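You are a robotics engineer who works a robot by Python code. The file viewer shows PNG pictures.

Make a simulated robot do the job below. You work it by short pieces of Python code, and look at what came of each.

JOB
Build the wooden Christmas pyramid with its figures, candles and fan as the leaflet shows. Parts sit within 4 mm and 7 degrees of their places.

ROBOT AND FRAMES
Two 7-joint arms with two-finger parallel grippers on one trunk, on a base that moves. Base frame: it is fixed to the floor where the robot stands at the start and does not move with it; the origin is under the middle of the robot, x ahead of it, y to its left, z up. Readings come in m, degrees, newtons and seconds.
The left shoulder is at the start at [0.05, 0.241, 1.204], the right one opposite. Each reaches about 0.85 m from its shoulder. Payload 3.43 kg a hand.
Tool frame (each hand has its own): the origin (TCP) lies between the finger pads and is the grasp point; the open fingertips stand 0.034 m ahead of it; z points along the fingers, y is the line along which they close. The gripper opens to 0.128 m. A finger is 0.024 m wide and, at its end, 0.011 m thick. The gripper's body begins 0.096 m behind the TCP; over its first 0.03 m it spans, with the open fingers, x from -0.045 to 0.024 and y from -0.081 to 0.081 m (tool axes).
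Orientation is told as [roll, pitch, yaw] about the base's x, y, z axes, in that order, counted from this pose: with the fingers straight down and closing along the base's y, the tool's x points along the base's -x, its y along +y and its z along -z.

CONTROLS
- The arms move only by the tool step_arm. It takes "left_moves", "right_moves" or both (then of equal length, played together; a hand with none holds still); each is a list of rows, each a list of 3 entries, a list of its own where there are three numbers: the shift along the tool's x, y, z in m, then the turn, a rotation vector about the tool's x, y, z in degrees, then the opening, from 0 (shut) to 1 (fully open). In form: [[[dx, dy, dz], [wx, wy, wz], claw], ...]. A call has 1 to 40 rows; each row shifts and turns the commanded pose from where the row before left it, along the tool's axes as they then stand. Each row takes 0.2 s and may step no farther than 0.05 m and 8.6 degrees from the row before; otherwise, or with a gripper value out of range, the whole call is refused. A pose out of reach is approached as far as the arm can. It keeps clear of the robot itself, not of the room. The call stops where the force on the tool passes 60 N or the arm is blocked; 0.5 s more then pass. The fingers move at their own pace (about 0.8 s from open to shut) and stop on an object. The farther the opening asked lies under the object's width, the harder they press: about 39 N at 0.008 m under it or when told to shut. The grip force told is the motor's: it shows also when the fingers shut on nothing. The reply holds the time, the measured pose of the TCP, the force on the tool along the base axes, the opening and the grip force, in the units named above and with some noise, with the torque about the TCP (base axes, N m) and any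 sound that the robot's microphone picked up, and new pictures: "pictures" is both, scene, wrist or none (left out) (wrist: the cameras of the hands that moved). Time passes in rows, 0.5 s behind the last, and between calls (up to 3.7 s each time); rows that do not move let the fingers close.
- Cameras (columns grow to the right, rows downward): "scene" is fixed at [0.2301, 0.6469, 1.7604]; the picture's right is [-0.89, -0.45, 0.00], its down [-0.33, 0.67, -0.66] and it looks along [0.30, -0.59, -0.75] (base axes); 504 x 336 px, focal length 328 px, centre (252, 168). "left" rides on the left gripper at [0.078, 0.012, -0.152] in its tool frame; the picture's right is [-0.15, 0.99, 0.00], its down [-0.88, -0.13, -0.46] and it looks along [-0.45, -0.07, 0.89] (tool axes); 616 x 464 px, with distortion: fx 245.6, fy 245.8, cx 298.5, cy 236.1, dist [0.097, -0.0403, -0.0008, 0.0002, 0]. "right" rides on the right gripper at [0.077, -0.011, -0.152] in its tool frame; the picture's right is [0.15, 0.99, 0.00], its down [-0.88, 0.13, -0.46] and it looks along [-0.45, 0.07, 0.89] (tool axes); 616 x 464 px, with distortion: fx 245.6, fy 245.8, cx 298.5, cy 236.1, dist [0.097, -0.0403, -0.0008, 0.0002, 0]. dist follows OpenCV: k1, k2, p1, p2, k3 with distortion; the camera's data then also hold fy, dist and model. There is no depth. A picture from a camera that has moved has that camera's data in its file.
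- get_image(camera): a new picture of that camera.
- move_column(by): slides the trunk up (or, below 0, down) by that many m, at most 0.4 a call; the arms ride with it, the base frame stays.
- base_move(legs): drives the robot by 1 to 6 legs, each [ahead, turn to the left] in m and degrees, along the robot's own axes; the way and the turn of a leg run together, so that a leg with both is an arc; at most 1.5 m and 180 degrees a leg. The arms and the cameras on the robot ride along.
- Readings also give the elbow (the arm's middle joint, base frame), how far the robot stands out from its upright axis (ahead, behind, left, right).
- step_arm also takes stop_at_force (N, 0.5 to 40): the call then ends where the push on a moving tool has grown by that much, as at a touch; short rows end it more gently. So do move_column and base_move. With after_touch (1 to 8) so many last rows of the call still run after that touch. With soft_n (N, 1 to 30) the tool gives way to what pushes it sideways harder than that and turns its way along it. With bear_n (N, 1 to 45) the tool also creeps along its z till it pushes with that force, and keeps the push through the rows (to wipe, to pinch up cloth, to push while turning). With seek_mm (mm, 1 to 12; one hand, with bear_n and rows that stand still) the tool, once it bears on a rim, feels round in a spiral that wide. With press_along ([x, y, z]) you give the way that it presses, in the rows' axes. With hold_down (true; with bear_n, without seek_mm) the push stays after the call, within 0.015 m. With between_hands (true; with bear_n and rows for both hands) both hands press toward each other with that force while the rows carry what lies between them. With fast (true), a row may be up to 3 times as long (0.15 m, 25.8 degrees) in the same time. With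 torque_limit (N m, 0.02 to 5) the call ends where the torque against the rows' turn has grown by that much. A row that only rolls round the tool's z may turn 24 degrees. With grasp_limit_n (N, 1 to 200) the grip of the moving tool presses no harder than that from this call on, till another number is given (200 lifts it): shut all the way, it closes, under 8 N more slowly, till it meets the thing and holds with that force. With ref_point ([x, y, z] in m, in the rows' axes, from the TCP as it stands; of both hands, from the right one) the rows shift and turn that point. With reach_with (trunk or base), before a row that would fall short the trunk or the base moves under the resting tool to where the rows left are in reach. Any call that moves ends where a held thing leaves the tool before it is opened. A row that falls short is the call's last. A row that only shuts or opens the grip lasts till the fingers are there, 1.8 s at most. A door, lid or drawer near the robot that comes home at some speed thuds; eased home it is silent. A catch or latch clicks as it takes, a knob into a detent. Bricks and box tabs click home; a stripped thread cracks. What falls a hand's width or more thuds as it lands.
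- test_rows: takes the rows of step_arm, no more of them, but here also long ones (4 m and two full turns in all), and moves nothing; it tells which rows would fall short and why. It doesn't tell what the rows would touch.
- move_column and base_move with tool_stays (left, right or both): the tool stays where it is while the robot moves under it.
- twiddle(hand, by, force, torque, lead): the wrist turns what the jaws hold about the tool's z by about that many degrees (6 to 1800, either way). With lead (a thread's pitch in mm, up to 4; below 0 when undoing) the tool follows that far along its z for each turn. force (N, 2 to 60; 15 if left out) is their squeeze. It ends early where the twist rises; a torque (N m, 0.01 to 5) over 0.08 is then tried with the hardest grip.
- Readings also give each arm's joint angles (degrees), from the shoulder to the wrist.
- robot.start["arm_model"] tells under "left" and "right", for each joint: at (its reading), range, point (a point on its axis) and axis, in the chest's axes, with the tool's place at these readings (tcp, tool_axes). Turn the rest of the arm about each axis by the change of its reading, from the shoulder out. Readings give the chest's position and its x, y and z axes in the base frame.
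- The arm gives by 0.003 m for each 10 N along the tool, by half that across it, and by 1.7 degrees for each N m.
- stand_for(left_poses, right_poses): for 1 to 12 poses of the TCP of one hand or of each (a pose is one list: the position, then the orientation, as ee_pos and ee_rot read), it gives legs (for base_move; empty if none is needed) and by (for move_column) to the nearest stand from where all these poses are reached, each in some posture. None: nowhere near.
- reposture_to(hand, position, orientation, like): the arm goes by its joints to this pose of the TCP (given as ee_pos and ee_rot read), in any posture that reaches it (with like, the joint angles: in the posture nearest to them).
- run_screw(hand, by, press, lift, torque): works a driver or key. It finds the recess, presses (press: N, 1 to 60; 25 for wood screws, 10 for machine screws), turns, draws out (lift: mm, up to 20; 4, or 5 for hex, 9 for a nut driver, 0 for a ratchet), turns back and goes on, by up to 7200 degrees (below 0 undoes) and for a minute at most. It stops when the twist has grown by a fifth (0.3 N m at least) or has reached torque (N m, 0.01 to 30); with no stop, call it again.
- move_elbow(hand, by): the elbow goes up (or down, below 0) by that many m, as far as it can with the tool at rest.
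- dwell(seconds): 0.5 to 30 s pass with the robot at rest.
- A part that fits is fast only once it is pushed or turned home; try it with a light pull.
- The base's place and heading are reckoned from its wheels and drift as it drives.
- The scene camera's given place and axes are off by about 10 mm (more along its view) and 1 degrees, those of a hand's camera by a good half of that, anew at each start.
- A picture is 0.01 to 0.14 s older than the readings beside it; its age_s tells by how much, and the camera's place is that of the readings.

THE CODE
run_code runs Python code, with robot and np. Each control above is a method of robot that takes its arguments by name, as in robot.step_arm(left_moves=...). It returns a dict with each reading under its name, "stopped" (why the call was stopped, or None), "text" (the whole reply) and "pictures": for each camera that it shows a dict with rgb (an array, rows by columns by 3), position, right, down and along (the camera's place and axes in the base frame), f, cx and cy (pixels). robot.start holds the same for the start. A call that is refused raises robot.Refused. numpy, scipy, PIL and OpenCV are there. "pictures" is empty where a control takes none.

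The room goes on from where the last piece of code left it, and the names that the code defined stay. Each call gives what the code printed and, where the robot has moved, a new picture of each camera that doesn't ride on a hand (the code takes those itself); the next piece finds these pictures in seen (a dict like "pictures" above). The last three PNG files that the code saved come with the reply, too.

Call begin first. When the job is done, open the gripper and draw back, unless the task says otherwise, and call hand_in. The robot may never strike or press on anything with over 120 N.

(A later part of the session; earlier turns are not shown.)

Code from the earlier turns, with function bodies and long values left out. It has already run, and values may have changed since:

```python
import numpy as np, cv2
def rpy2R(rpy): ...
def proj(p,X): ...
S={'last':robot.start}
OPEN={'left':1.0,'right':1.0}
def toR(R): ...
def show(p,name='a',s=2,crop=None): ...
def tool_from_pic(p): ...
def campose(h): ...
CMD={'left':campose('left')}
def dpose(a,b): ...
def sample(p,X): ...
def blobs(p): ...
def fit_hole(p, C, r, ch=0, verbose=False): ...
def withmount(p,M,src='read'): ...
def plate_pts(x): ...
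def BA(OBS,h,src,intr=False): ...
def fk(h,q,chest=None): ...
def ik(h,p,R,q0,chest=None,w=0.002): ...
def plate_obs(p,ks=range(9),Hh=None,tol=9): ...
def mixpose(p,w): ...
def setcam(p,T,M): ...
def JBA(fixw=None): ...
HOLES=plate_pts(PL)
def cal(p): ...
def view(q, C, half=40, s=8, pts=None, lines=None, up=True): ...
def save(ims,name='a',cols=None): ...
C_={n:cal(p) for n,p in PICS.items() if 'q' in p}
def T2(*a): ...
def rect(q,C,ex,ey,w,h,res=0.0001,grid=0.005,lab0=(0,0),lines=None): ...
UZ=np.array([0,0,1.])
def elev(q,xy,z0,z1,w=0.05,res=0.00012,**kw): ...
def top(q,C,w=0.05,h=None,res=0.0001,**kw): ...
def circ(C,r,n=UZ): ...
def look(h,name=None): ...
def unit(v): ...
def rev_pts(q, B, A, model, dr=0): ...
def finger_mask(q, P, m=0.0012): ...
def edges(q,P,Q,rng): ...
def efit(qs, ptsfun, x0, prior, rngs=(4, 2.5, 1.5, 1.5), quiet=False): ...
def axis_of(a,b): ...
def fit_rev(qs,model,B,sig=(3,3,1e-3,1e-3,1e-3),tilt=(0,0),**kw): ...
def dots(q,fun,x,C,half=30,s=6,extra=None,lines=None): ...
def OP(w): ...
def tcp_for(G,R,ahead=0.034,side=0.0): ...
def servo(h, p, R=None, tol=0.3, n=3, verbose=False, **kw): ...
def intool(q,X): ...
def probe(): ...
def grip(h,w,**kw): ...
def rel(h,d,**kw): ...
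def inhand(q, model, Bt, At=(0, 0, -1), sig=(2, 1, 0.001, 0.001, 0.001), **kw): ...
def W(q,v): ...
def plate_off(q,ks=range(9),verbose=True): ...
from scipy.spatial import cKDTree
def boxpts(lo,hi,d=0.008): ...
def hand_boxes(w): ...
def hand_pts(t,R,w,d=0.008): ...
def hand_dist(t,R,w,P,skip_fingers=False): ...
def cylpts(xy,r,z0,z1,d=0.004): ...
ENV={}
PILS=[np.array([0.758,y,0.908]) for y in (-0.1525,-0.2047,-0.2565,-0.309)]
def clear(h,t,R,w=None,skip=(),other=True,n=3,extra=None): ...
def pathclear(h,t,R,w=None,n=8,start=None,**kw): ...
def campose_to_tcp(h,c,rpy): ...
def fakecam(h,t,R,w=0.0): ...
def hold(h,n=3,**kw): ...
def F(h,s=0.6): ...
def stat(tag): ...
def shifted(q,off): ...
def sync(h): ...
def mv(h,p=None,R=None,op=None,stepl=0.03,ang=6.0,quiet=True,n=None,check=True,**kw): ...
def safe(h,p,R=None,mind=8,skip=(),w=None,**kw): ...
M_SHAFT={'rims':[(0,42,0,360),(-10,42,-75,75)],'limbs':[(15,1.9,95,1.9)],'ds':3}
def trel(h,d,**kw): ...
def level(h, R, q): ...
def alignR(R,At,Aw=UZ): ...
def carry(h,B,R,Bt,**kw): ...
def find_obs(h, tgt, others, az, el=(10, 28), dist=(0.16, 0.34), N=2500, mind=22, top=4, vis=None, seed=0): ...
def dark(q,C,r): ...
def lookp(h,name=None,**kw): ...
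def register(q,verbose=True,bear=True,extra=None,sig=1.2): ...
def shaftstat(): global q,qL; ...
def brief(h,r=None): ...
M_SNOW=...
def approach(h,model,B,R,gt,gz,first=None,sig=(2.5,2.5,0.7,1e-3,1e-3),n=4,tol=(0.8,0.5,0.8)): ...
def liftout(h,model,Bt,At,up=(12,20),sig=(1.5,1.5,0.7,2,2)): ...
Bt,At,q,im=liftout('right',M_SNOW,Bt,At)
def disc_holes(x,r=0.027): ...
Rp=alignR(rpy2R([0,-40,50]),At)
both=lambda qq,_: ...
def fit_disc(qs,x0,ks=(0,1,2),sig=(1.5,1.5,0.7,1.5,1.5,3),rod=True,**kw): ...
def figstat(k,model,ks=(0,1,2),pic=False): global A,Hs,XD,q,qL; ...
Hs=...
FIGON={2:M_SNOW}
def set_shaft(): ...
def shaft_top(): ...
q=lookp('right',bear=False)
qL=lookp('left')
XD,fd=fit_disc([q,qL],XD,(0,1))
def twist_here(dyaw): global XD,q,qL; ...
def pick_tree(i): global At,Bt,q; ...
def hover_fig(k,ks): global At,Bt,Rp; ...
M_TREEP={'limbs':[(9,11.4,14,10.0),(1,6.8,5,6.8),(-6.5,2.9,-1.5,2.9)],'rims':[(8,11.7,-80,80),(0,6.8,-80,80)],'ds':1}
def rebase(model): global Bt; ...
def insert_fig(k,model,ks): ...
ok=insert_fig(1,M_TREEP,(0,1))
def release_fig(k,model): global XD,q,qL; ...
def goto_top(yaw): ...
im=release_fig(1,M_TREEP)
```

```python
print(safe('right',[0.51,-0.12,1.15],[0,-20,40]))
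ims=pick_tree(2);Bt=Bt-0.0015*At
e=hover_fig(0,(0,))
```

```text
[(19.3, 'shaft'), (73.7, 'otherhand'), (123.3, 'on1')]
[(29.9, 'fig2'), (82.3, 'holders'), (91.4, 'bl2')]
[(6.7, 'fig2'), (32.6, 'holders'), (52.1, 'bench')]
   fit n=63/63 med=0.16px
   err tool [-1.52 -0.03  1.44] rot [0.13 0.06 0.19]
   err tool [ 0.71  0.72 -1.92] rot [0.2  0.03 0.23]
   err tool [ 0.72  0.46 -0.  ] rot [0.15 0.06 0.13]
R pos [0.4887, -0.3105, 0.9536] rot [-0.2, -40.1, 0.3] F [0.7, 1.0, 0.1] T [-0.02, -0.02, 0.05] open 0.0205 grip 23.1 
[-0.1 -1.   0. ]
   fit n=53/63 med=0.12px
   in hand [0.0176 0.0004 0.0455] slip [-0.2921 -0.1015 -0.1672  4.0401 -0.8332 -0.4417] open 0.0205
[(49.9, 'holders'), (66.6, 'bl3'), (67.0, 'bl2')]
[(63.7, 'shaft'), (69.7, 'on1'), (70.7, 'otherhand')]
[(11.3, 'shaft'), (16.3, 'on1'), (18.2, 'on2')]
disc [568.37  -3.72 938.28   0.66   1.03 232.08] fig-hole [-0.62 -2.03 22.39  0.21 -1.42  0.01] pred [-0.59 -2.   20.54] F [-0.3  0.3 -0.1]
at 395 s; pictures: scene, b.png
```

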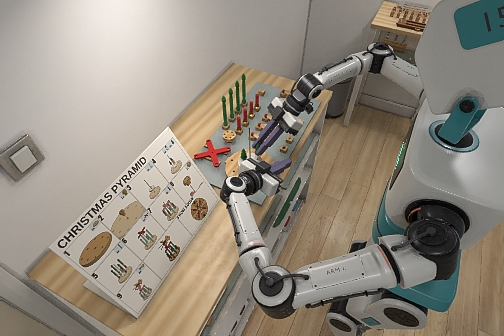

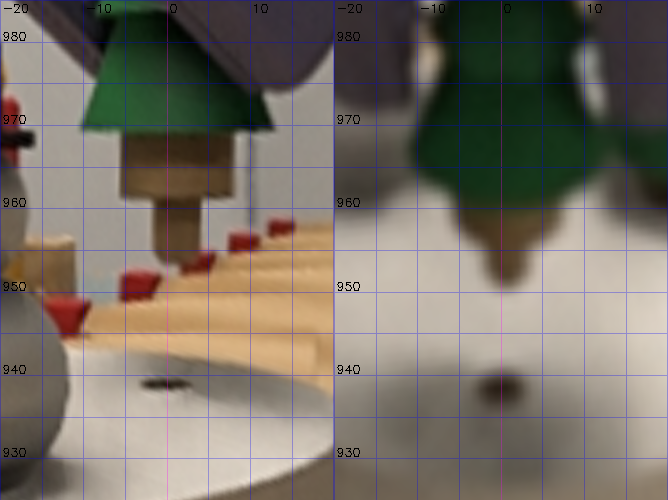

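```python
ok=insert_fig(0,M_TREEP,(0,));print(ok)
if ok:
    im=release_fig(0,M_TREEP)
    goto_top(-25)
    def fit_disc_figs(qs,x0,sig=(1.5,1.5,0.7,1.5,1.5,5),**kw):
        def fun(q,x):
            Hs,A=disc_holes(x)
            L=[rev_pts(q,x[:3]/1000,A,M_SHAFT)]+[rev_pts(q,Hs[k],A,Mo) for k,Mo in ((0,M_TT),(1,M_TT),(2,M_SNOW))]
            return np.vstack([l[0] for l in L]),np.vstack([l[1] for l in L])
        return efit(qs,fun,x0,sig,**kw),fun
    M_TT={'limbs':[(9,11.4,18,8.8),(24,9.1,33,6.5),(38,6.4,51,1.2)],'rims':[(8,11.7,-80,80)]}
    im2=twist_here(360-XD[5]+3.5)
    XD,fd=fit_disc_figs([q,qL],XD,rngs=(6,4,2.5,1.5));print(XD);set_shaft()
    save([im,dots(q,fd,XD,XD[:3]/1000,(50,50),5),dots(qL,fd,XD,XD[:3]/1000+[0,0,0.02],(120,100),2)],'a')
```

```text
fit n=135/156 med=0.12px
disc [568.4   -3.6  938.23   0.76   0.9  232.48] fig-hole [-1.01  0.82  9.23 -0.19 -0.9  -0.02] pred [-1.06  1.07  9.21] F [ 0.1  0.5 -0.8]
disc [568.4   -3.61 938.23   0.78   0.89 232.39] fig-hole [-0.94  0.76  9.29 -0.23 -1.1  -0.01] pred [-1.03  0.99  9.17] F [ 0.  -0.2  0.2]
disc [568.4   -3.61 938.29   0.75   0.97 231.46] fig-hole [ 0.67  0.31  8.16  0.24 -1.42  0.  ] pred [0.58 0.36 8.09] F [ 0.2  0.5 -1.1]
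R pos [0.5433, -0.0377, 0.9913] rot [-0.6, -40.1, 52.3] F [1.1, 0.1, 0.5] T [-0.02, 0.04, 0.01] open 0.0205 grip 23.0 
disc [568.33  -3.71 938.3    0.44   0.85 231.46] fig-hole [ 0.6  -0.28  6.55  0.08 -1.27  0.02] pred [0.69 0.1  6.2 ] F [ 0.3 -0.3 -0.8]
R pos [0.5432, -0.0367, 0.9851] rot [-0.5, -40.1, 52.3] F [0.1, -0.2, 0.1] T [0.02, -0.02, 0.0] open 0.0205 grip 23.4 
disc [568.68  -4.26 938.3    1.18   0.21 231.46] fig-hole [ 0.82 -0.56  0.25 -0.5  -0.47 -0.04] pred [ 0.78 -0.17  0.35] F [-0.1  0.5 -1. ]
True
R pos [0.5432, -0.0366, 0.9849] rot [-0.6, -40.1, 52.3] F [-0.2, 0.0, -0.4] T [-0.02, 0.01, -0.02] open 0.0256 grip 0.0 
R pos [0.5432, -0.0365, 0.9849] rot [-0.5, -40.1, 52.3] F [0.7, -0.8, -0.3] T [0.01, 0.02, 0.05] open 0.0346 grip 0.0 
disc [568.3872  -4.6527 938.2896   0.4753  -0.7748 231.4587] fig [ 0.8431 -0.4178 -0.1395  0.9482 -0.8657 -0.0753]
[(10.8, 'on0'), (32.2, 'shaft'), (36.1, 'on1')]
[(42.0, 'shaft'), (85.5, 'otherhand'), (92.7, 'on0')]
[(17.4, 'shaft'), (58.5, 'otherhand'), (118.0, 'on0')]
R pos [0.5703, -0.0083, 1.1163] rot [-0.1, -0.1, -25.1] F [0.2, -0.3, 0.3] T [0.04, -0.02, 0.01] open 0.0032 grip 16.4 
F [-0.2  0.  -0.1]
R pos [0.5695, -0.004, 1.116] rot [0.1, -0.1, 8.1] F [-0.1, -0.1, 0.2] T [0.01, 0.0, 0.0] open 0.0032 grip 15.7 
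R pos [0.5693, -0.0041, 1.1165] rot [0.0, -0.1, 41.3] F [-0.1, 0.9, 0.5] T [0.04, 0.0, -0.02] open 0.0032 grip 15.8 
R pos [0.5698, -0.004, 1.1164] rot [0.0, 0.1, 73.9] F [-1.0, -0.1, 0.2] T [0.04, 0.06, 0.01] open 0.0032 grip 15.8 
R pos [0.5693, -0.0053, 1.1159] rot [0.3, -0.1, 106.9] F [0.2, 0.9, -0.2] T [-0.01, 0.07, -0.01] open 0.0032 grip 16.1 
R pos [0.5708, -0.0045, 1.1169] rot [0.1, 0.4, 106.9] F [0.3, 0.5, 0.3] T [-0.03, 0.02, 0.0] open 0.0102 grip 0.1 
R pos [0.5708, -0.0046, 1.1168] rot [0.2, 0.4, 106.9] F [0.9, 0.3, -0.4] T [0.01, 0.02, -0.02] open 0.0304 grip 0.0 
   fit n=277/350 med=0.17px
[568.6889  -4.4842 938.2724   0.8845  -0.6459 363.5   ]
   fit n=564/690 med=0.27px
[568.635   -4.1422 938.4531   0.758   -0.4815 361.37  ]
at 437 s; pictures: scene, b.png, a.png
```

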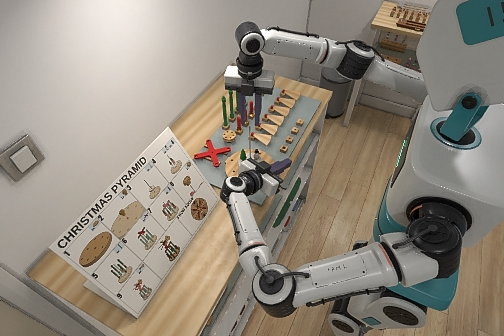

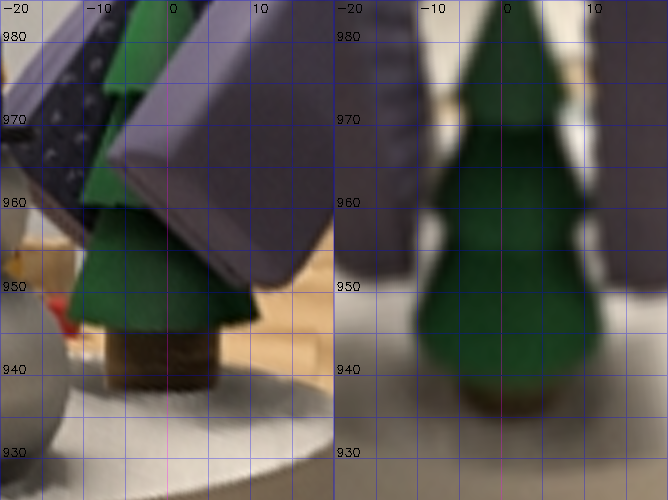

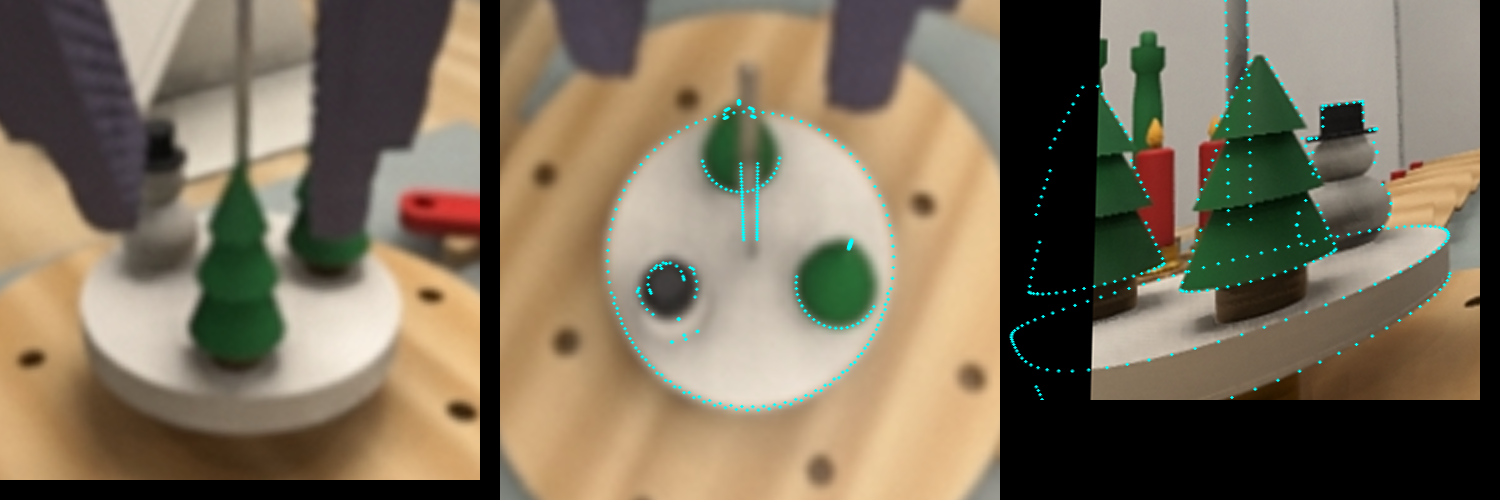

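```python
XD[5]-=360
M_PIL={'limbs':[(2,8,13,8),(24,5.7,45,6.6),(45,6.6,65,7),(65,7,85,6.6),(85,6.6,106,5.7),(117,8,128,8),(132,3.6,139,3.6)],'rims':[(0,8,-70,70)],'ds':2.5}
print(safe('right',[0.52,-0.14,1.17],[0,-25,30]))
Rq=rpy2R([0,-45,0])
print(safe('right',[0.68,-0.309,1.08],Rq,op=OP(0.034)))
print(safe('right',[0.70,-0.309,1.05],Rq))
q=look('right','p1')
ims=[]
for i in range(4):
    x,fun=fit_rev([q,C_['d1'],C_['sR0']],M_PIL,PILS[i],sig=(3,3,1.5,0.5,0.5));print(x);PILS[i]=x[:3]/1000
    ims.append(dots(q,fun,x,PILS[i]+[0,0,0.07],(22,85),4))
save(ims+[elev(q,PILS[3],0.9,1.06,0.044,0.00025)],'a')
```

```text
[(20.0, 'shaft'), (76.8, 'otherhand'), (123.3, 'on0')]
[(43.5, 'pil3'), (45.9, 'pil2'), (62.0, 'can3')]
[(22.7, 'pil3'), (27.0, 'pil2'), (36.2, 'can3')]
   fit n=250/273 med=0.22px
[ 752.8484 -153.2992  910.4068   -0.1361   -0.1367   -0.2845]
   fit n=255/273 med=0.18px
[ 753.5126 -204.8669  910.1823    0.0271   -0.0534   -0.2711]
   fit n=253/273 med=0.12px
[ 754.1196 -256.5393  910.0889    0.1839    0.0105   -0.2926]
   fit n=234/273 med=0.15px
[ 755.0933 -308.2261  909.857    -0.0394    0.0213   -0.3157]
at 444 s; pictures: scene, a.png
```

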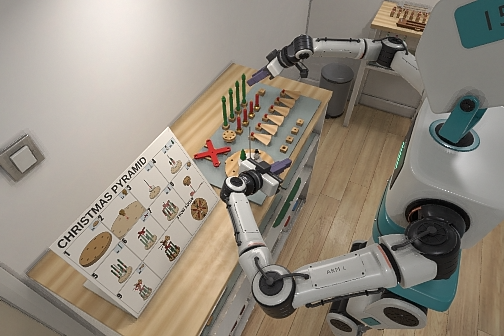

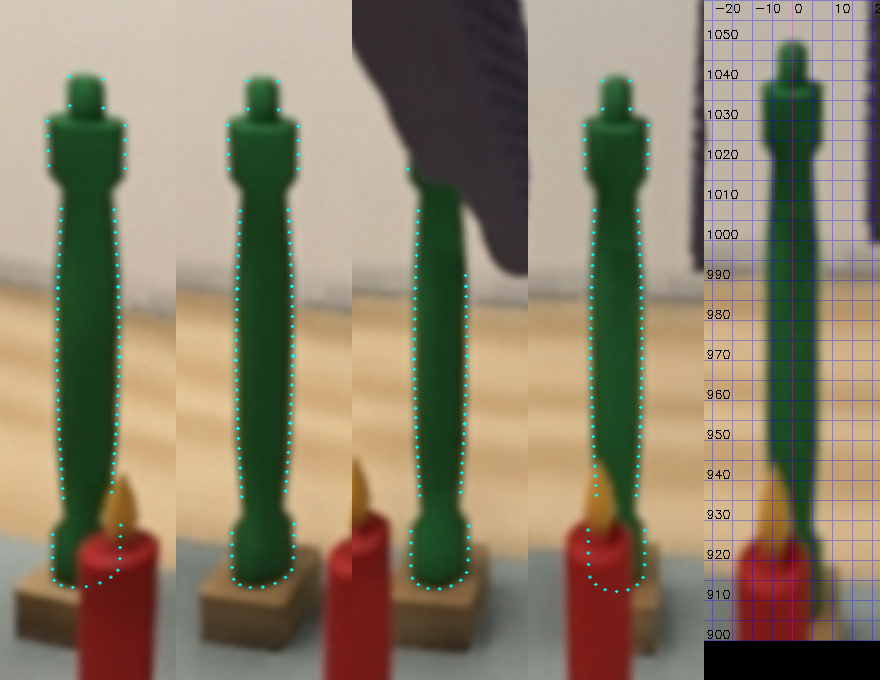

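```python
M_PIL={'limbs':[(2,7.8,13,7.8),(24,5.5,45,6.4),(45,6.4,65,6.8),(65,6.8,85,6.4),(85,6.4,106,5.5),(117,7.8,128,7.8),(132,3.5,138,3.5)],'ds':2.5}
names=['p1','d1','sR0','cL2','cL4','cL5','cL6','cL8','cR4','cR2','cL11']
for i in range(4):
    x,fun=fit_rev([C_[n] for n in names],M_PIL,PILS[i]*[0,1,0]+[0.756+0.0005*i,0,0.908],sig=(3,3,1e-3,1e-3,1e-3));print(x);PILS[i]=x[:3]/1000
save([elev(C_[n],PILS[0],0.9,1.06,0.04,0.0002) for n in ['p1','cL8','cL6','cL4','cL2','cR4']]+[elev(qL,PILS[0],0.9,1.06,0.04,0.0002)],'a')
```

```text
fit n=731/924 med=0.24px
[ 753.9104 -152.3563  908.        0.       -0.        0.1381]
   fit n=608/924 med=0.23px
[ 754.5504 -204.3089  908.       -0.        0.        0.12  ]
   fit n=420/924 med=0.20px
[ 755.0932 -256.1896  908.       -0.       -0.       -0.051 ]
   fit n=301/924 med=0.16px
[ 755.4917 -308.1239  908.       -0.       -0.       -0.0664]
at 444 s; pictures: a.png
```

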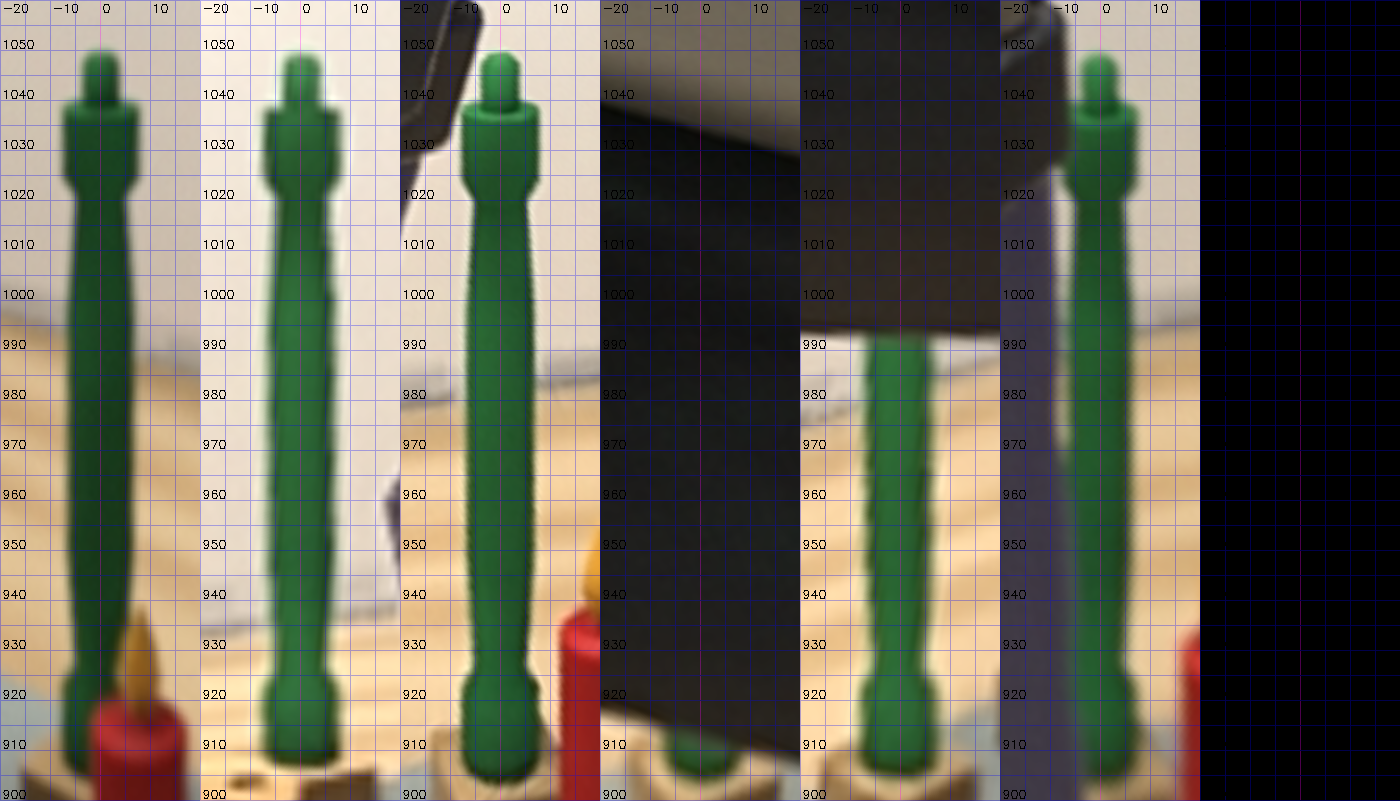

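```python
for i in range(4): PILS[i][2]=0.9085;ENV[f'pil{i}']=cylpts(PILS[i],0.008,0.908,1.049)
HELD={'left':None,'right':None}
def held_cyl(Bt,At,segs):
    P=[]
    for z0,z1,r in segs:
        for z in np.linspace(z0,z1,max(2,int((z1-z0)/0.003))): P.append(circ(Bt+z*At,r,At)[::6])
    return np.vstack(P)
def clear(h,t,R,w=None,skip=(),other=True,n=3,extra=None):
    R=toR(R);w=OPEN[h]*0.128 if w is None else w;E={k:v for k,v in ENV.items() if k not in skip}
    o='left' if h=='right' else 'right'
    if other:
        E['otherhand']=hand_pts(*CMD[o],S['last'][o+'_opening'],0.012)
        if HELD[o] is not None: E['otherheld']=HELD[o]@CMD[o][1].T+CMD[o][0]
    if extra: E.update(extra)
    d=[(round(float(hand_dist(np.array(t),R,w,P).min())*1000,1),k) for k,P in E.items()]
    if HELD[h] is not None:
        tr=cKDTree(HELD[h]@R.T+np.array(t))
        d+=[(round(float(tr.query(P,distance_upper_bound=0.1)[0].min())*1000,1),'held-'+k) for k,P in E.items()]
    return sorted(d)[:n]
M_PILF={'limbs':M_PIL['limbs'],'rims':[(0,7.8,-70,70),(129.5,7.8,100,150),(129.5,7.8,210,260)],'ds':2.5}
def pick_pillar(i):
    global Bt,At,q
    gt=np.array([0.0,0,0.020]);tg=PILS[i]+[0,0,0.1215]-Rq@gt
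    print(safe('right',tg+[-0.03,0,0.03],Rq,op=OP(0.034)))
    print(safe('right',tg+[-0.012,0,0.012],Rq,mind=4))
    Bt,At,q=approach('right',M_PIL,PILS[i],Rq,gt,0.1215,first=[0.012,0,-0.012],tol=(1.5,0.5,1.5),sig=(1,2.5,1e-3,1e-3,0.3))
    grip('right',0.0,grasp_limit_n=200);print(F('right'))
    del ENV[f'pil{i}']
    for d in (15,85):
        r=rel('right',[0,0,d],stepl=0.004 if d<20 else 0.02,**({'stop_at_force':10} if d<20 else {}))
        if r['stopped']: raise RuntimeError('stuck')
    HELD['right']=held_cyl(Bt,At,[(-0.013,0,0.004),(0,0.141,0.008)])
    q=look('right');B=W(q,Bt)
    return elev(q,B,B[2]-0.02,B[2]+0.05,0.04,0.00015)
save([pick_pillar(3)],'a');print(Bt,At)
```

```text
[(14.8, 'pil3'), (19.4, 'pil2'), (38.6, 'can3')]
[(9.0, 'pil3'), (14.9, 'pil2'), (57.7, 'can3')]
   fit n=83/84 med=0.18px
   err tool [-2.23 -0.36  4.33] rot [-0.08  0.11  0.09]
   err tool [ 2.77 -0.14 -1.33] rot [-0.06  0.06  0.04]
   err tool [ 0.63 -0.12 -0.97] rot [-0.04  0.08  0.01]
R pos [0.7428, -0.3082, 1.0442] rot [0.1, -45.1, -0.1] F [0.1, -0.1, 0.6] T [0.0, -0.02, 0.02] open 0.0144 grip 39.0 
[ 0.2  0.8 -0.7]
[ 0.0867 -0.0002  0.1048] [-0.7081  0.0007 -0.7061]
at 454 s; pictures: scene, a.png
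```

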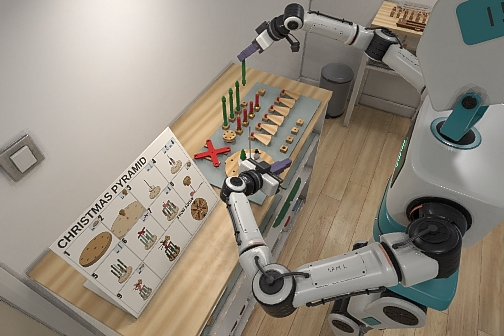

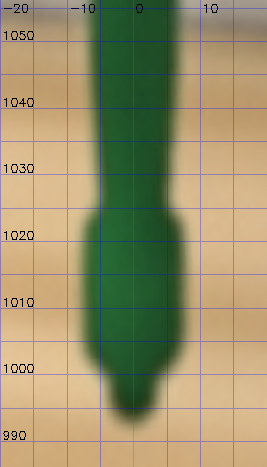

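```python
def plan_poses(k,yaw,pitch=-45,lifts=(0,0.03,0.11)):
    R=alignR(rpy2R([0,pitch,yaw]),At);return R,[(HOLES[k]+[0,0,z]-R@Bt,R,0.034) for z in lifts]
for k,yaw in [(2,0),(2,10),(2,-10),(8,45),(4,0),(6,45)]:
    R,ps=plan_poses(k,yaw);print(k,yaw,[clear('right',*p,other=False,skip=('plate','bench'))[:2] for p in ps],ik('right',ps[0][0],R,[105,12,-112,102,53,-72,100])[0].round())
R,ps=plan_poses(2,0)
ENV['tmp']=cylpts(HOLES[2],0.008,0.908,1.05)
cands=find_obs('left',HOLES[2]+[0,0,0.008],ps,(85,135),(10,28),dist=(0.15,0.36),mind=25)
del ENV['tmp']
```

```text
2 0 [[(0.0, 'shaft'), (9.7, 'held-shaft')], [(0.1, 'shaft'), (9.7, 'held-shaft')], [(31.9, 'held-on0'), (45.2, 'held-on1')]] [ 105.    4. -108.   87.   59.  -71.   93.]
2 10 [[(0.0, 'shaft'), (9.5, 'held-shaft')], [(0.0, 'shaft'), (9.5, 'held-shaft')], [(32.1, 'held-on0'), (45.2, 'held-on1')]] [ 105.    9. -108.   91.   58.  -63.   85.]
2 -10 [[(6.1, 'shaft'), (9.9, 'held-shaft')], [(6.3, 'shaft'), (9.9, 'held-shaft')], [(31.8, 'held-on0'), (44.2, 'shaft')]] [ 104.   -2. -107.   80.   61.  -78.   99.]
8 45 [[(9.6, 'held-shaft'), (20.3, 'shaft')], [(9.6, 'held-shaft'), (19.9, 'shaft')], [(32.8, 'held-on0'), (35.6, 'shaft')]] [  97.   38. -100.   96.   82.  -41.   19.]
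4 0 [[(10.6, 'held-shaft'), (16.3, 'held-on1')], [(10.6, 'held-shaft'), (16.3, 'held-on1')], [(23.7, 'held-on1'), (48.0, 'shaft')]] [ 108.    5. -107.  104.   59.  -80.  106.]
6 45 [[(10.7, 'held-shaft'), (16.2, 'held-on2')], [(10.7, 'held-shaft'), (16.3, 'held-on2')], [(31.9, 'held-on2'), (51.6, 'held-shaft')]] [ 111.   43. -114.  117.   70.  -36.   42.]
px/mm 2.39 cam [0.5777 0.2609 1.0159] rpy [   0.  -59. -125.] [(25.9, 'leaflet'), (51.9, 'bench')]
px/mm 2.33 cam [0.4688 0.2012 0.9626] rpy [  0. -77. -84.] [(35.3, 'bench'), (47.6, 'on1')]
px/mm 2.31 cam [0.5262 0.2681 0.9681] rpy [   0.  -69. -112.] [(41.1, 'bench'), (51.1, 'leaflet')]
px/mm 2.3 cam [0.543  0.2613 1.0025] rpy [   0.  -51. -118.] [(50.3, 'bench'), (53.3, 'plate')]
at 454 s; pictures: scene
```

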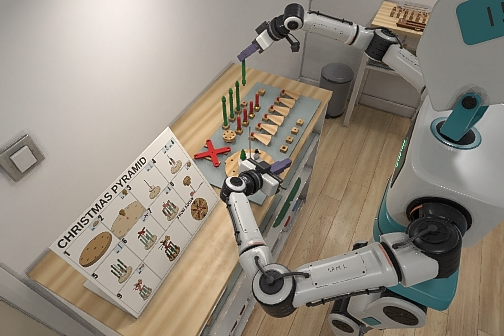

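```python
R,ps=plan_poses(2,-15);ps=[(t,R_,0.026) for t,R_,_ in ps]
print([clear('right',*p,other=False,skip=('plate','bench'))[:3] for p in ps])
c=cands[2]
print([round(hand_dist(*p,hand_pts(*c,0.0)).min(),3) for p in ps])
print(safe('left',*c));print(S['last']['left_joint angles'],S['last']['left_elbow'])
Rp=R
print(carry('right',[0.70,-0.2,1.07],CMD['right'][1],Bt) if False else '',end='')
print(carry('right',[0.69,-0.308,1.02],CMD['right'][1],Bt))
print(carry('right',[0.66,-0.12,1.03],Rq,Bt))
print(carry('right',HOLES[2]+[0.012,0.008,0.125],Rp,Bt))
print(carry('right',HOLES[2]+[0.003,0.003,0.028],Rp,Bt,mind=7,stepl=0.015))
qL=lookp('left');q=lookp('right',bear=False)
save([elev(qq,HOLES[2],0.895,0.965,0.04,0.00012) for qq in (qL,q)],'b');show(q,'a',1)
```

```text
[[(10.1, 'held-shaft'), (12.7, 'shaft'), (20.5, 'on0')], [(10.1, 'held-shaft'), (13.3, 'shaft'), (25.1, 'held-on0')], [(31.8, 'held-on0'), (45.0, 'held-on1'), (45.0, 'shaft')]]
[np.float64(0.042), np.float64(0.068), np.float64(0.122)]
[(41.1, 'bench'), (51.1, 'leaflet'), (56.4, 'on1')]
[65.7, 43.8, -75.1, 71.2, 143.5, -82.9, -95.8] [0.2674, 0.4413, 1.1186]
[(17.2, 'held-can3'), (36.9, 'held-pil2'), (42.9, 'held-can2')]
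[(23.6, 'held-can2'), (24.5, 'held-can3'), (28.1, 'held-can1')]
[(35.0, 'held-on0'), (51.9, 'held-shaft'), (60.2, 'held-can0')]
[(14.3, 'held-shaft'), (15.2, 'held-plate'), (29.0, 'held-on0')]
   reg left [1, 2, 3, 4, 5, 8] [ 1.0245  0.1855 -0.48   -0.0005]
   reg right [2, 3, 7] [ 0.3639  0.3169 -0.0898 -0.2725]
at 462 s; pictures: scene, b.png, a.png
```

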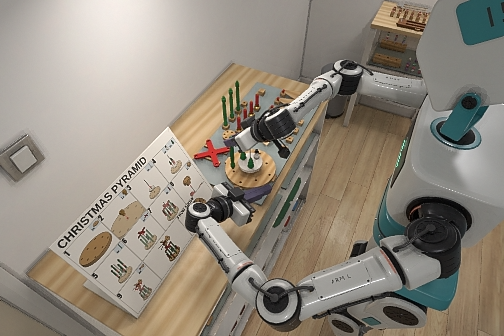

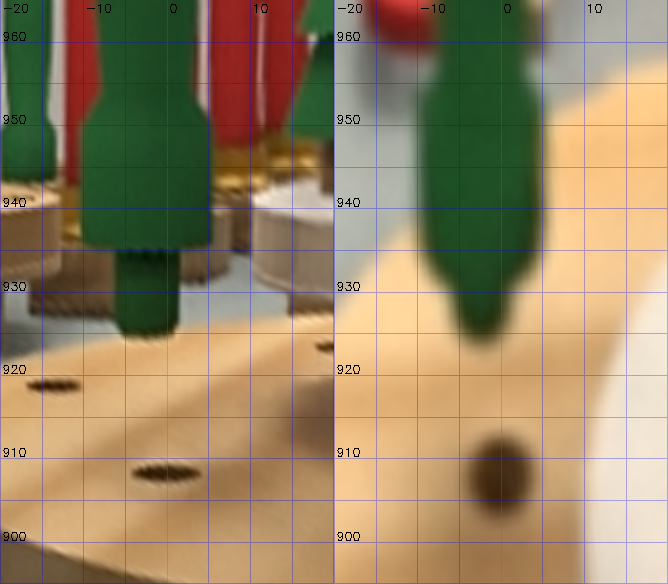

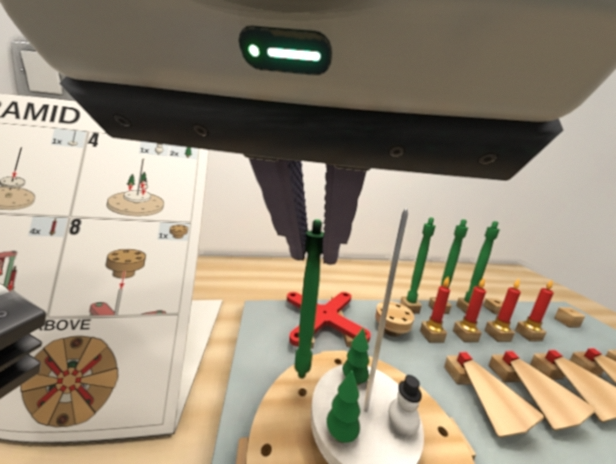

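```python
M_PILP={'limbs':[(2,7.8,13,7.8),(-9,3.85,-2,3.85),(24,5.5,45,6.4),(45,6.4,65,6.8),(65,6.8,85,6.4)],'rims':[(0,7.8,-80,-35),(0,7.8,35,80),(-11,3.0,-60,60)],'ds':1.5}
def local(q,k,r=4.1):
    # shift the picture so that hole k is exactly where it is modelled
    if not dark(q,HOLES[k],0.004): return q
    fun=lambda qq,x:rev_pts(qq,HOLES[k]+x[:3]/1000,UZ,{'rims':[(0,r,0,360)],'ds':0.8},x[3]/1000)
    x=efit([q],fun,np.zeros(4),[0.7,0.7,0.7,0.3],rngs=(2,1.5,1.5),quiet=True);return shifted(q,x[:3]/1000)
def pegstat(k,model,useL=True,pic=False,loc=True,sig=(1.5,1.5,1.5,0.7,0.7),reb=True):
    global q,qL,Bt
    q=lookp('right',bear=False,verbose=False);qs=[local(q,k) if loc else q]
    if useL: qL=lookp('left',bear=False,verbose=False);qs.append(local(qL,k) if loc else qL)
    a=q['T'][1]@At;tilt=np.degrees(np.arctan2(a[:2],a[2]))
    x,fs=fit_rev(qs,model,W(qs[0],Bt),sig=sig if useL else (1,1,0.3,0.2,0.2),tilt=tilt,quiet=True);e=x-np.r_[HOLES[k]*1000,0,0,0]
    print('part-hole',np.round(e,2),'pred',np.round((W(qs[0],Bt)-HOLES[k])*1000,2),np.round(tilt,2),'F',F('right'))
    if reb and useL: Bt=intool(qs[0],x[:3]/1000)
    if pic: save([elev(qq,HOLES[k],0.895,0.955,0.04,0.00012) for qq in qs],'b')
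    return e
def insert_peg(k,model,L=11,useL=True,fin=4):
    e=pegstat(k,model,useL)
    rel('right',[-e[0],-e[1],L+2.8-e[2]],stepl=0.004,stop_at_force=3)
    e=pegstat(k,model,useL,loc=useL)
    for i in range(2):
        if np.linalg.norm(e[:2])>0.75: rel('right',[-0.7*e[0],-0.7*e[1],max(0,L+2-e[2])]);e=pegstat(k,model,useL,loc=False)
    r=rel('right',[-0.4*e[0],-0.4*e[1],L-4-e[2]],stepl=0.001,stop_at_force=3,quiet=False);e=pegstat(k,model,useL,True,loc=False,reb=False)
    if e[2]>L-2 or r['stopped']: return False
    r=rel('right',[0,0,-e[2]-2],stepl=0.001,stop_at_force=fin,quiet=False);e=pegstat(k,model,useL,True,loc=False,reb=False)
    return e[2]<1.2
ok=insert_peg(2,M_PILP);print(ok)
```

```text
part-hole [ 2.    1.93 28.15 -0.14  0.22  0.18] pred [ 0.42  2.02 28.96] [-0.13  0.26] F [-0.8 -1.   0.4]
part-hole [-0.22 -0.37 13.33 -0.03  0.11  0.18] pred [-0.27 -0.27 13.29] [-0.09  0.18] F [0.6 0.1 0.1]
R pos [0.5956, 0.0438, 1.0505] rot [-0.2, -45.3, -14.9] F [1.0, -1.0, -0.9] T [0.01, -0.05, 0.01] open 0.0144 grip 39.0 
part-hole [-0.22  0.06  5.93 -0.11  0.13  0.19] pred [-0.18  0.04  5.88] [-0.18  0.21] F [ 0.4  0.1 -1. ]
R pos [0.5954, 0.0437, 1.0439] rot [0.0, -45.7, -14.9] F [0.0, 0.0, 3.2] T [0.02, -0.11, 0.03] open 0.0144 grip 39.1 
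part-hole [ 0.64  0.07  0.19 -0.47  0.18  0.23] pred [0.52 0.1  0.28] [-0.49  0.14] F [1.2 0.3 3.4]
True
at 474 s; pictures: scene, b.png
```

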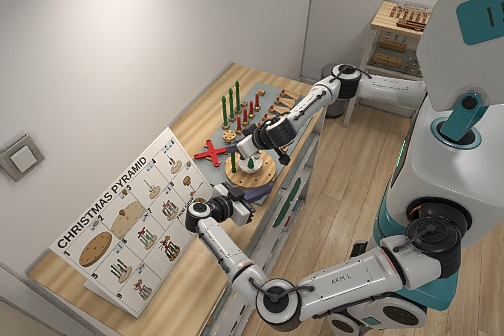

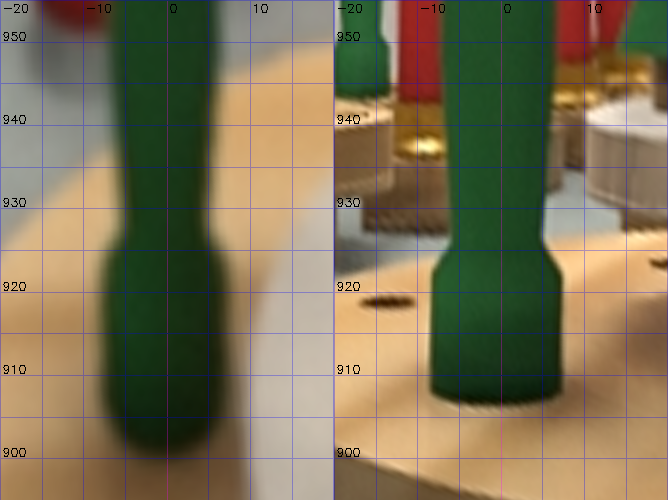

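```python
def release_pil(k):
    global q,qL
    rel('right',[0,0,1.5]);grip('right',0.024);HELD['right']=None
    r=mv('right',CMD['right'][0]+[0,0,0.045],stepl=0.008,stop_at_force=3)
    ENV[f'P{k}']=np.vstack([cylpts(HOLES[k],0.008,0.908,1.038),cylpts(HOLES[k],0.0035,1.038,1.049)])
    q=lookp('right',bear=False,verbose=False);qL=lookp('left',bear=False,verbose=False)
    x,fs=fit_rev([q,qL],M_PILF,HOLES[k],sig=(1,1,1,1.5,1.5));print('pillar',x-np.r_[HOLES[k]*1000,0,0,0])
    print(safe('right',CMD['right'][0]+[0,0,0.06],mind=5))
release_pil(2)
print(safe('right',[0.68,-0.2,1.14],Rq))
save([pick_pillar(2)],'a');print(Bt,At)
for k,yaw in [(8,45),(8,60),(8,70)]:
    R,ps=plan_poses(k,yaw);print(k,yaw,[clear('right',*p,other=False,skip=('plate','bench'))[:3] for p in ps][:1],ik('right',ps[0][0],R,[105,12,-112,102,53,-72,100])[0].round())
R,ps=plan_poses(8,60)
print(proj(qL,HOLES[8]))
```

```text
R pos [0.5955, 0.0437, 1.044] rot [-0.2, -45.4, -14.9] F [1.0, -0.2, 0.2] T [-0.02, -0.01, -0.02] open 0.0242 grip 0.1 
   fit n=190/198 med=0.29px
pillar [-0.1233  0.1948  0.0988 -0.0098  0.0506  0.2186]
[(16.1, 'P2'), (21.3, 'shaft'), (71.4, 'on0')]
[(44.0, 'shaft'), (68.4, 'P2'), (78.0, 'pil1')]
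[(15.8, 'pil2'), (19.8, 'pil1'), (59.7, 'pil0')]
[(9.0, 'pil2'), (14.9, 'pil1'), (57.5, 'can2')]
   fit n=84/84 med=0.17px
   err tool [-1.12 -0.23  2.45] rot [ 0.3   0.04 -0.08]
   err tool [ 0.62 -0.39 -1.41] rot [-0.15 -0.11 -0.11]
R pos [0.7426, -0.2567, 1.0441] rot [0.2, -45.0, 0.0] F [0.9, -0.6, 0.2] T [-0.04, -0.01, 0.0] open 0.0146 grip 38.4 
[0.1 0.6 0.3]
[ 0.0864 -0.0007  0.1047] [-0.7057  0.0026 -0.7085]
8 45 [[(9.6, 'held-shaft'), (20.1, 'shaft'), (20.4, 'on0')]] [ 97.  37. -99.  95.  82. -42.  19.]
8 60 [[(9.7, 'held-shaft'), (22.1, 'shaft'), (24.3, 'on0')]] [ 84.  37. -80.  86.  95. -52. -14.]
8 70 [[(10.1, 'held-shaft'), (22.1, 'shaft'), (26.1, 'held-on0')]] [ 79.  33. -70.  78. 100. -62. -32.]
[511.7793 112.4267]
at 491 s; pictures: scene, a.png
```

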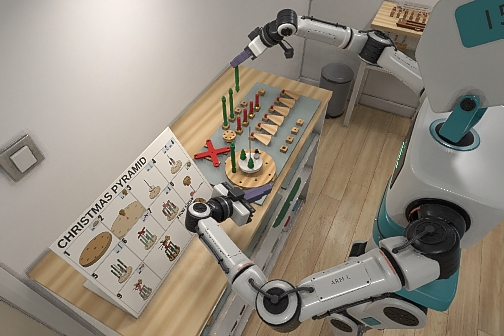

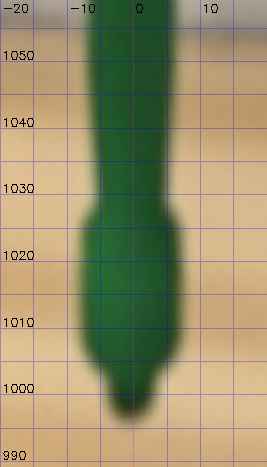

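```python
def rebase_at(P,model,pic=None):
    global Bt,At,q,qL
    q=lookp('right',bear=False,verbose=False);qL=lookp('left',bear=False,verbose=False)
    a=q['T'][1]@At;tilt=np.degrees(np.arctan2(a[:2],a[2]))
    x,fs=fit_rev([q,qL],model,W(q,Bt),sig=(2,2,2,0.7,0.7),tilt=tilt);print('rebase shift',x[:3]-W(q,Bt)*1000,'tilt',x[3:5],tilt)
    Bt=intool(q,x[:3]/1000)
    save([dots(qq,fs,x,x[:3]/1000+[0,0,0.02],(40,70),4) for qq in (q,qL)],'a')
Rp,ps=plan_poses(8,45)
B=CMD['right'][0]+CMD['right'][1]@Bt
print(carry('right',[0.69,B[1],1.02],CMD['right'][1],Bt))
print(carry('right',[0.655,-0.11,1.02],Rp,Bt))
print(carry('right',[0.66,-0.045,0.945],Rp,Bt))
rebase_at(None,M_PILP)
print(carry('right',HOLES[8]+[0.002,-0.002,0.028],Rp,Bt,mind=7,stepl=0.015))
e=pegstat(8,M_PILP,False,True)
```

```text
[(17.7, 'held-can2'), (36.6, 'held-pil1'), (43.9, 'held-can1')]
[(21.6, 'held-can1'), (22.0, 'held-can2'), (27.4, 'held-can0')]
[(21.5, 'held-cross'), (25.0, 'held-plate'), (43.1, 'held-hub')]
   fit n=224/228 med=0.24px
rebase shift [ 0.6667  1.2939 -0.3575] tilt [-0.2499  0.011 ] [-0.1667  0.0584]
[(13.0, 'held-shaft'), (15.6, 'held-plate'), (22.3, 'held-cross')]
part-hole [ 0.68 -2.69 26.53 -0.09 -0.06  0.02] pred [ 0.81 -2.97 26.54] [-0.14  0.08] F [ 0.6 -0.9 -0.7]
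at 499 s; pictures: scene, a.png, b.png
```

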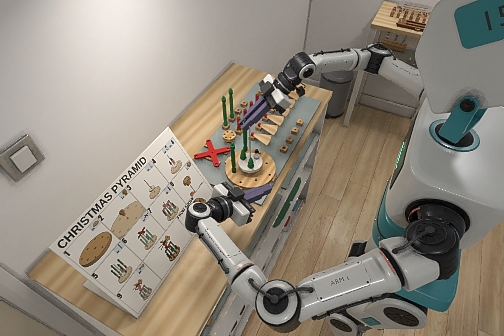

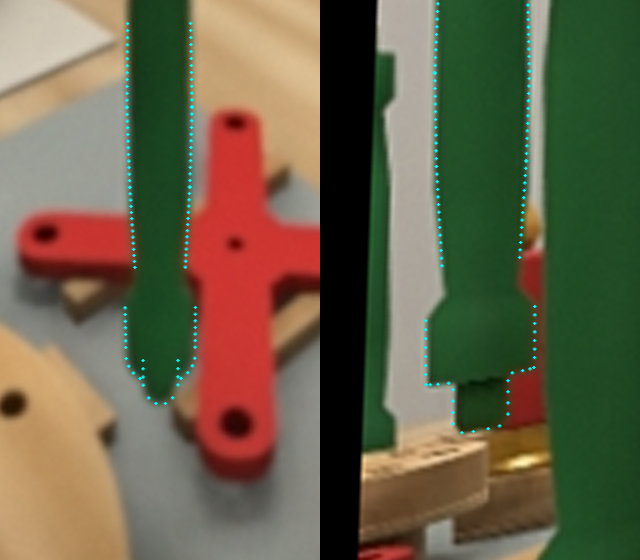

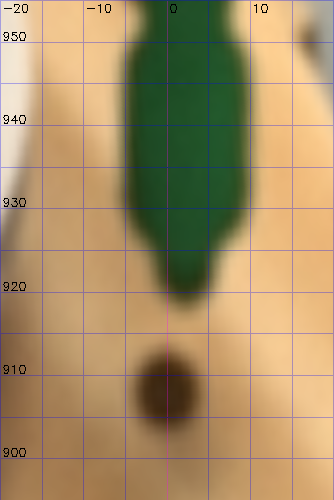

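```python
ok=insert_peg(8,M_PILP,useL=False);print(ok)
qL=lookp('left',bear=False);save([elev(qL,HOLES[8],0.895,0.955,0.04,0.00012)],'a')
```

```text
part-hole [ 0.74 -2.56 26.59 -0.15 -0.13  0.02] pred [ 0.88 -2.84 26.6 ] [-0.2   0.02] F [-0.4  0.8  1. ]
part-hole [ 0.9   0.2  14.36 -0.15 -0.09  0.01] pred [ 1.12  0.03 14.38] [-0.23  0.04] F [ 0.1 -0.6 -0.5]
part-hole [ 0.84  0.19 14.36 -0.13 -0.08  0.01] pred [ 1.1   0.07 14.38] [-0.22  0.04] F [ 0.1 -0.7  0.7]
part-hole [-1.42  0.08 15.26 -0.14 -0.16  0.  ] pred [-1.14 -0.09 15.29] [-0.2   0.05] F [ 0.2  0.7 -0.3]
R pos [0.5985, -0.0541, 1.0551] rot [0.0, -45.0, 45.1] F [0.4, 0.3, 0.7] T [0.0, -0.06, -0.01] open 0.0146 grip 38.9 STOP stopped in row 7 (right hand): the force on the tool changed by as much as was asked; the 
part-hole [-1.86  1.12 11.41 -0.15 -0.09  0.01] pred [-1.6   0.99 11.44] [-0.23  0.04] F [ 0.1 -1.2  0.4]
False
   reg left [3, 4, 5, 8] [ 0.5665  0.6973 -0.3545  0.0292]
at 510 s; pictures: scene, b.png, a.png
```

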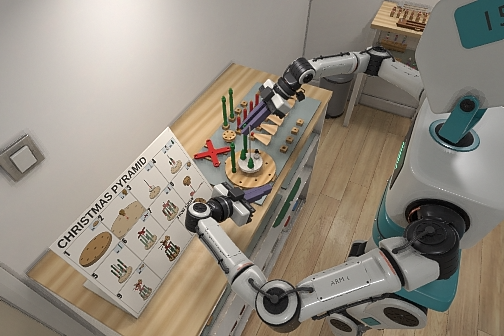

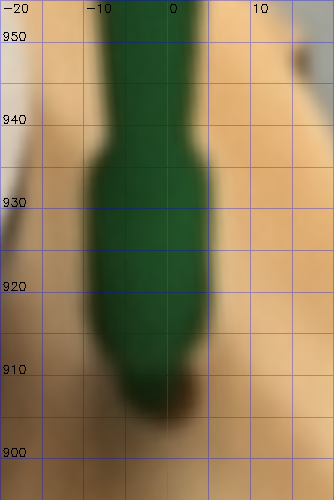

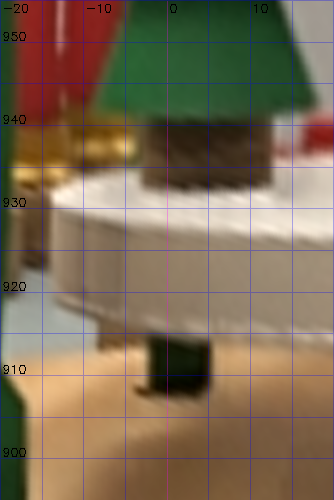

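```python
def align(stat,zt,tol=0.6,n=4,h='right',e=None):
    # stat() -> error (mm) of the part against its seat; hover at height zt (mm); uses the mean of (actual - commanded)
    B=[];e=stat() if e is None else e;b0=e[:3]-CMD[h][0]*1000
    for i in range(n):
        b=np.mean(B,0) if B else b0
        tgt=(np.array([0,0,zt+(0.7 if i%2==0 else -0.7)])-b)/1000
        r=mv(h,tgt,stepl=0.004,stop_at_force=3)
        if r['stopped']: raise RuntimeError('touch while aligning')
        e=stat();B.append(e[:3]-CMD[h][0]*1000)
        if np.linalg.norm(e[:2])<tol and i>=1: break
    b=np.mean(B,0);return lambda z:(np.array([0,0,z])-b)/1000
def insert_peg(k,model,L=11,useL=True,fin=4):
    at=align(lambda:pegstat(k,model,useL,loc=False),L+3)
    mv('right',at(L+1.2),stop_at_force=3)
    r=mv('right',at(L-4),stepl=0.001,stop_at_force=3,quiet=False);e=pegstat(k,model,useL,True,loc=False,reb=False)
    if e[2]>L-2 or r['stopped']: return False
    r=rel('right',[0,0,-e[2]-2],stepl=0.001,stop_at_force=fin,quiet=False);e=pegstat(k,model,useL,True,loc=False,reb=False)
    return e[2]<1.2
rel('right',[0,0,3])
ok=insert_peg(8,M_PILP,useL=False);print(ok)
qL=lookp('left',bear=False);save([elev(qL,HOLES[8],0.895,0.955,0.04,0.00012)],'a')
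```

```text
part-hole [-1.84  0.85 13.86 -0.05 -0.03  0.  ] pred [-1.49  0.81 13.89] [-0.17  0.06] F [-0.4  0.5  0. ]
part-hole [-0.   -0.29 14.73 -0.11 -0.12 -0.  ] pred [ 0.3  -0.4  14.76] [-0.19  0.02] F [ 0.1 -0.4 -0.6]
part-hole [-1.13 -1.16 12.45  0.02 -0.06 -0.02] pred [-0.57 -0.95 12.5 ] [-0.1   0.01] F [ 0.6 -0.7  0. ]
part-hole [-0.04 -0.06 14.67 -0.14 -0.16 -0.01] pred [ 0.27 -0.17 14.7 ] [-0.21 -0.  ] F [-0.3 -0.1 -0.2]
R pos [0.6014, -0.0559, 1.0511] rot [-0.1, -45.0, 45.2] F [0.4, 0.4, 0.0] T [-0.01, 0.0, 0.0] open 0.0146 grip 39.2 
part-hole [ 0.67  0.01  7.91 -0.19 -0.21  0.01] pred [ 0.81 -0.35  7.92] [-0.21  0.05] F [ 0.2 -0.7 -0.3]
R pos [0.6005, -0.0561, 1.044] rot [-0.2, -44.9, 45.2] F [-0.1, -0.6, 3.9] T [-0.04, 0.05, 0.0] open 0.0145 grip 39.0 
part-hole [ 0.5   0.3   0.63 -0.26 -0.29  0.03] pred [ 1.02 -0.03  0.65] [-0.28  0.16] F [-0.1 -0.4  3.4]
True
   reg left [3, 4, 5, 6] [ 0.6653  0.552  -0.4506 -0.0073]
at 524 s; pictures: scene, b.png, a.png
```

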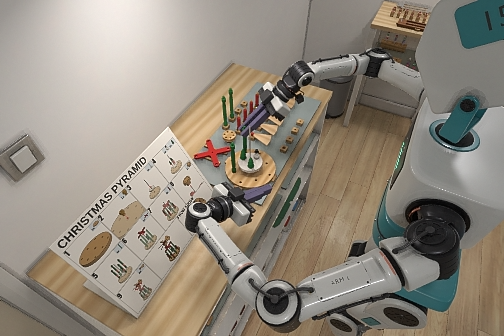

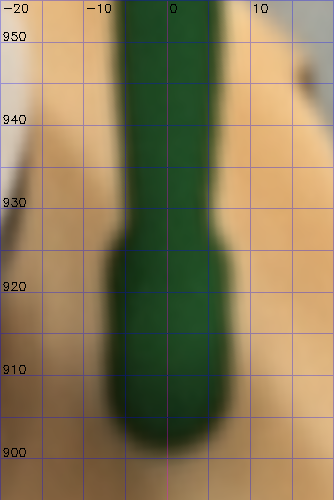

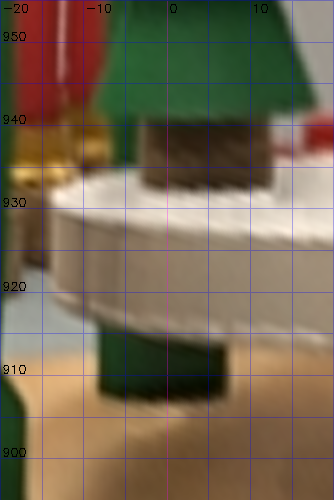

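```python
release_pil(8)
print(safe('right',[0.68,-0.18,1.14],Rq))
im=pick_pillar(1);print(Bt,At)
for yaw in (0,20):
    Rp,ps=plan_poses(4,yaw);print([clear('right',*p,skip=('plate','bench'))[:3] for p in ps])
print(proj(qL,HOLES[4]),proj(qL,HOLES[6]),finger_mask(qL,HOLES[[4,6]],0.008))
```

```text
R pos [0.6008, -0.056, 1.0436] rot [0.0, -44.8, 45.1] F [0.4, 0.7, 0.0] T [0.02, 0.03, 0.0] open 0.0242 grip 0.0 
   fit n=178/198 med=0.23px
pillar [-0.0191  0.2062  0.2121 -0.1253 -0.2025  0.1195]
[(15.1, 'P8'), (23.3, 'shaft'), (57.8, 'P2')]
[(49.3, 'shaft'), (65.1, 'P8'), (77.3, 'pil0')]
[(15.8, 'pil1'), (19.8, 'pil0'), (61.5, 'can1')]
[(9.0, 'pil1'), (15.0, 'pil0'), (57.2, 'can1')]
   fit n=81/84 med=0.17px
   err tool [ 3.26  1.15 -0.1 ] rot [ 0.27 -0.07  0.24]
   err tool [-3.25 -1.08 -0.36] rot [-0.04 -0.29 -0.11]
   err tool [0.86 0.71 0.15] rot [-0.02 -0.24 -0.07]
   err tool [-0.63 -0.42 -0.84] rot [ 0.02 -0.32 -0.11]
R pos [0.7406, -0.2046, 1.0431] rot [0.0, -44.7, 0.1] F [0.2, 0.5, 0.4] T [0.03, -0.03, 0.01] open 0.0144 grip 38.7 
[ 0.2  0.  -0.1]
[ 0.0848 -0.0004  0.1055] [-0.7032 -0.0004 -0.711 ]
[[(10.6, 'held-shaft'), (16.3, 'held-on1'), (24.4, 'on1')], [(10.6, 'held-shaft'), (16.3, 'held-on1'), (28.5, 'shaft')], [(23.7, 'held-on1'), (48.2, 'shaft'), (52.4, 'held-shaft')]]
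[[(10.7, 'held-shaft'), (15.7, 'held-on1'), (19.7, 'on1')], [(10.7, 'held-shaft'), (15.7, 'held-on1'), (27.2, 'shaft')], [(23.5, 'held-on1'), (43.2, 'shaft'), (52.5, 'held-shaft')]]
[406.384  117.4787] [409.957  138.3553] [False False]
at 543 s; pictures: scene
```

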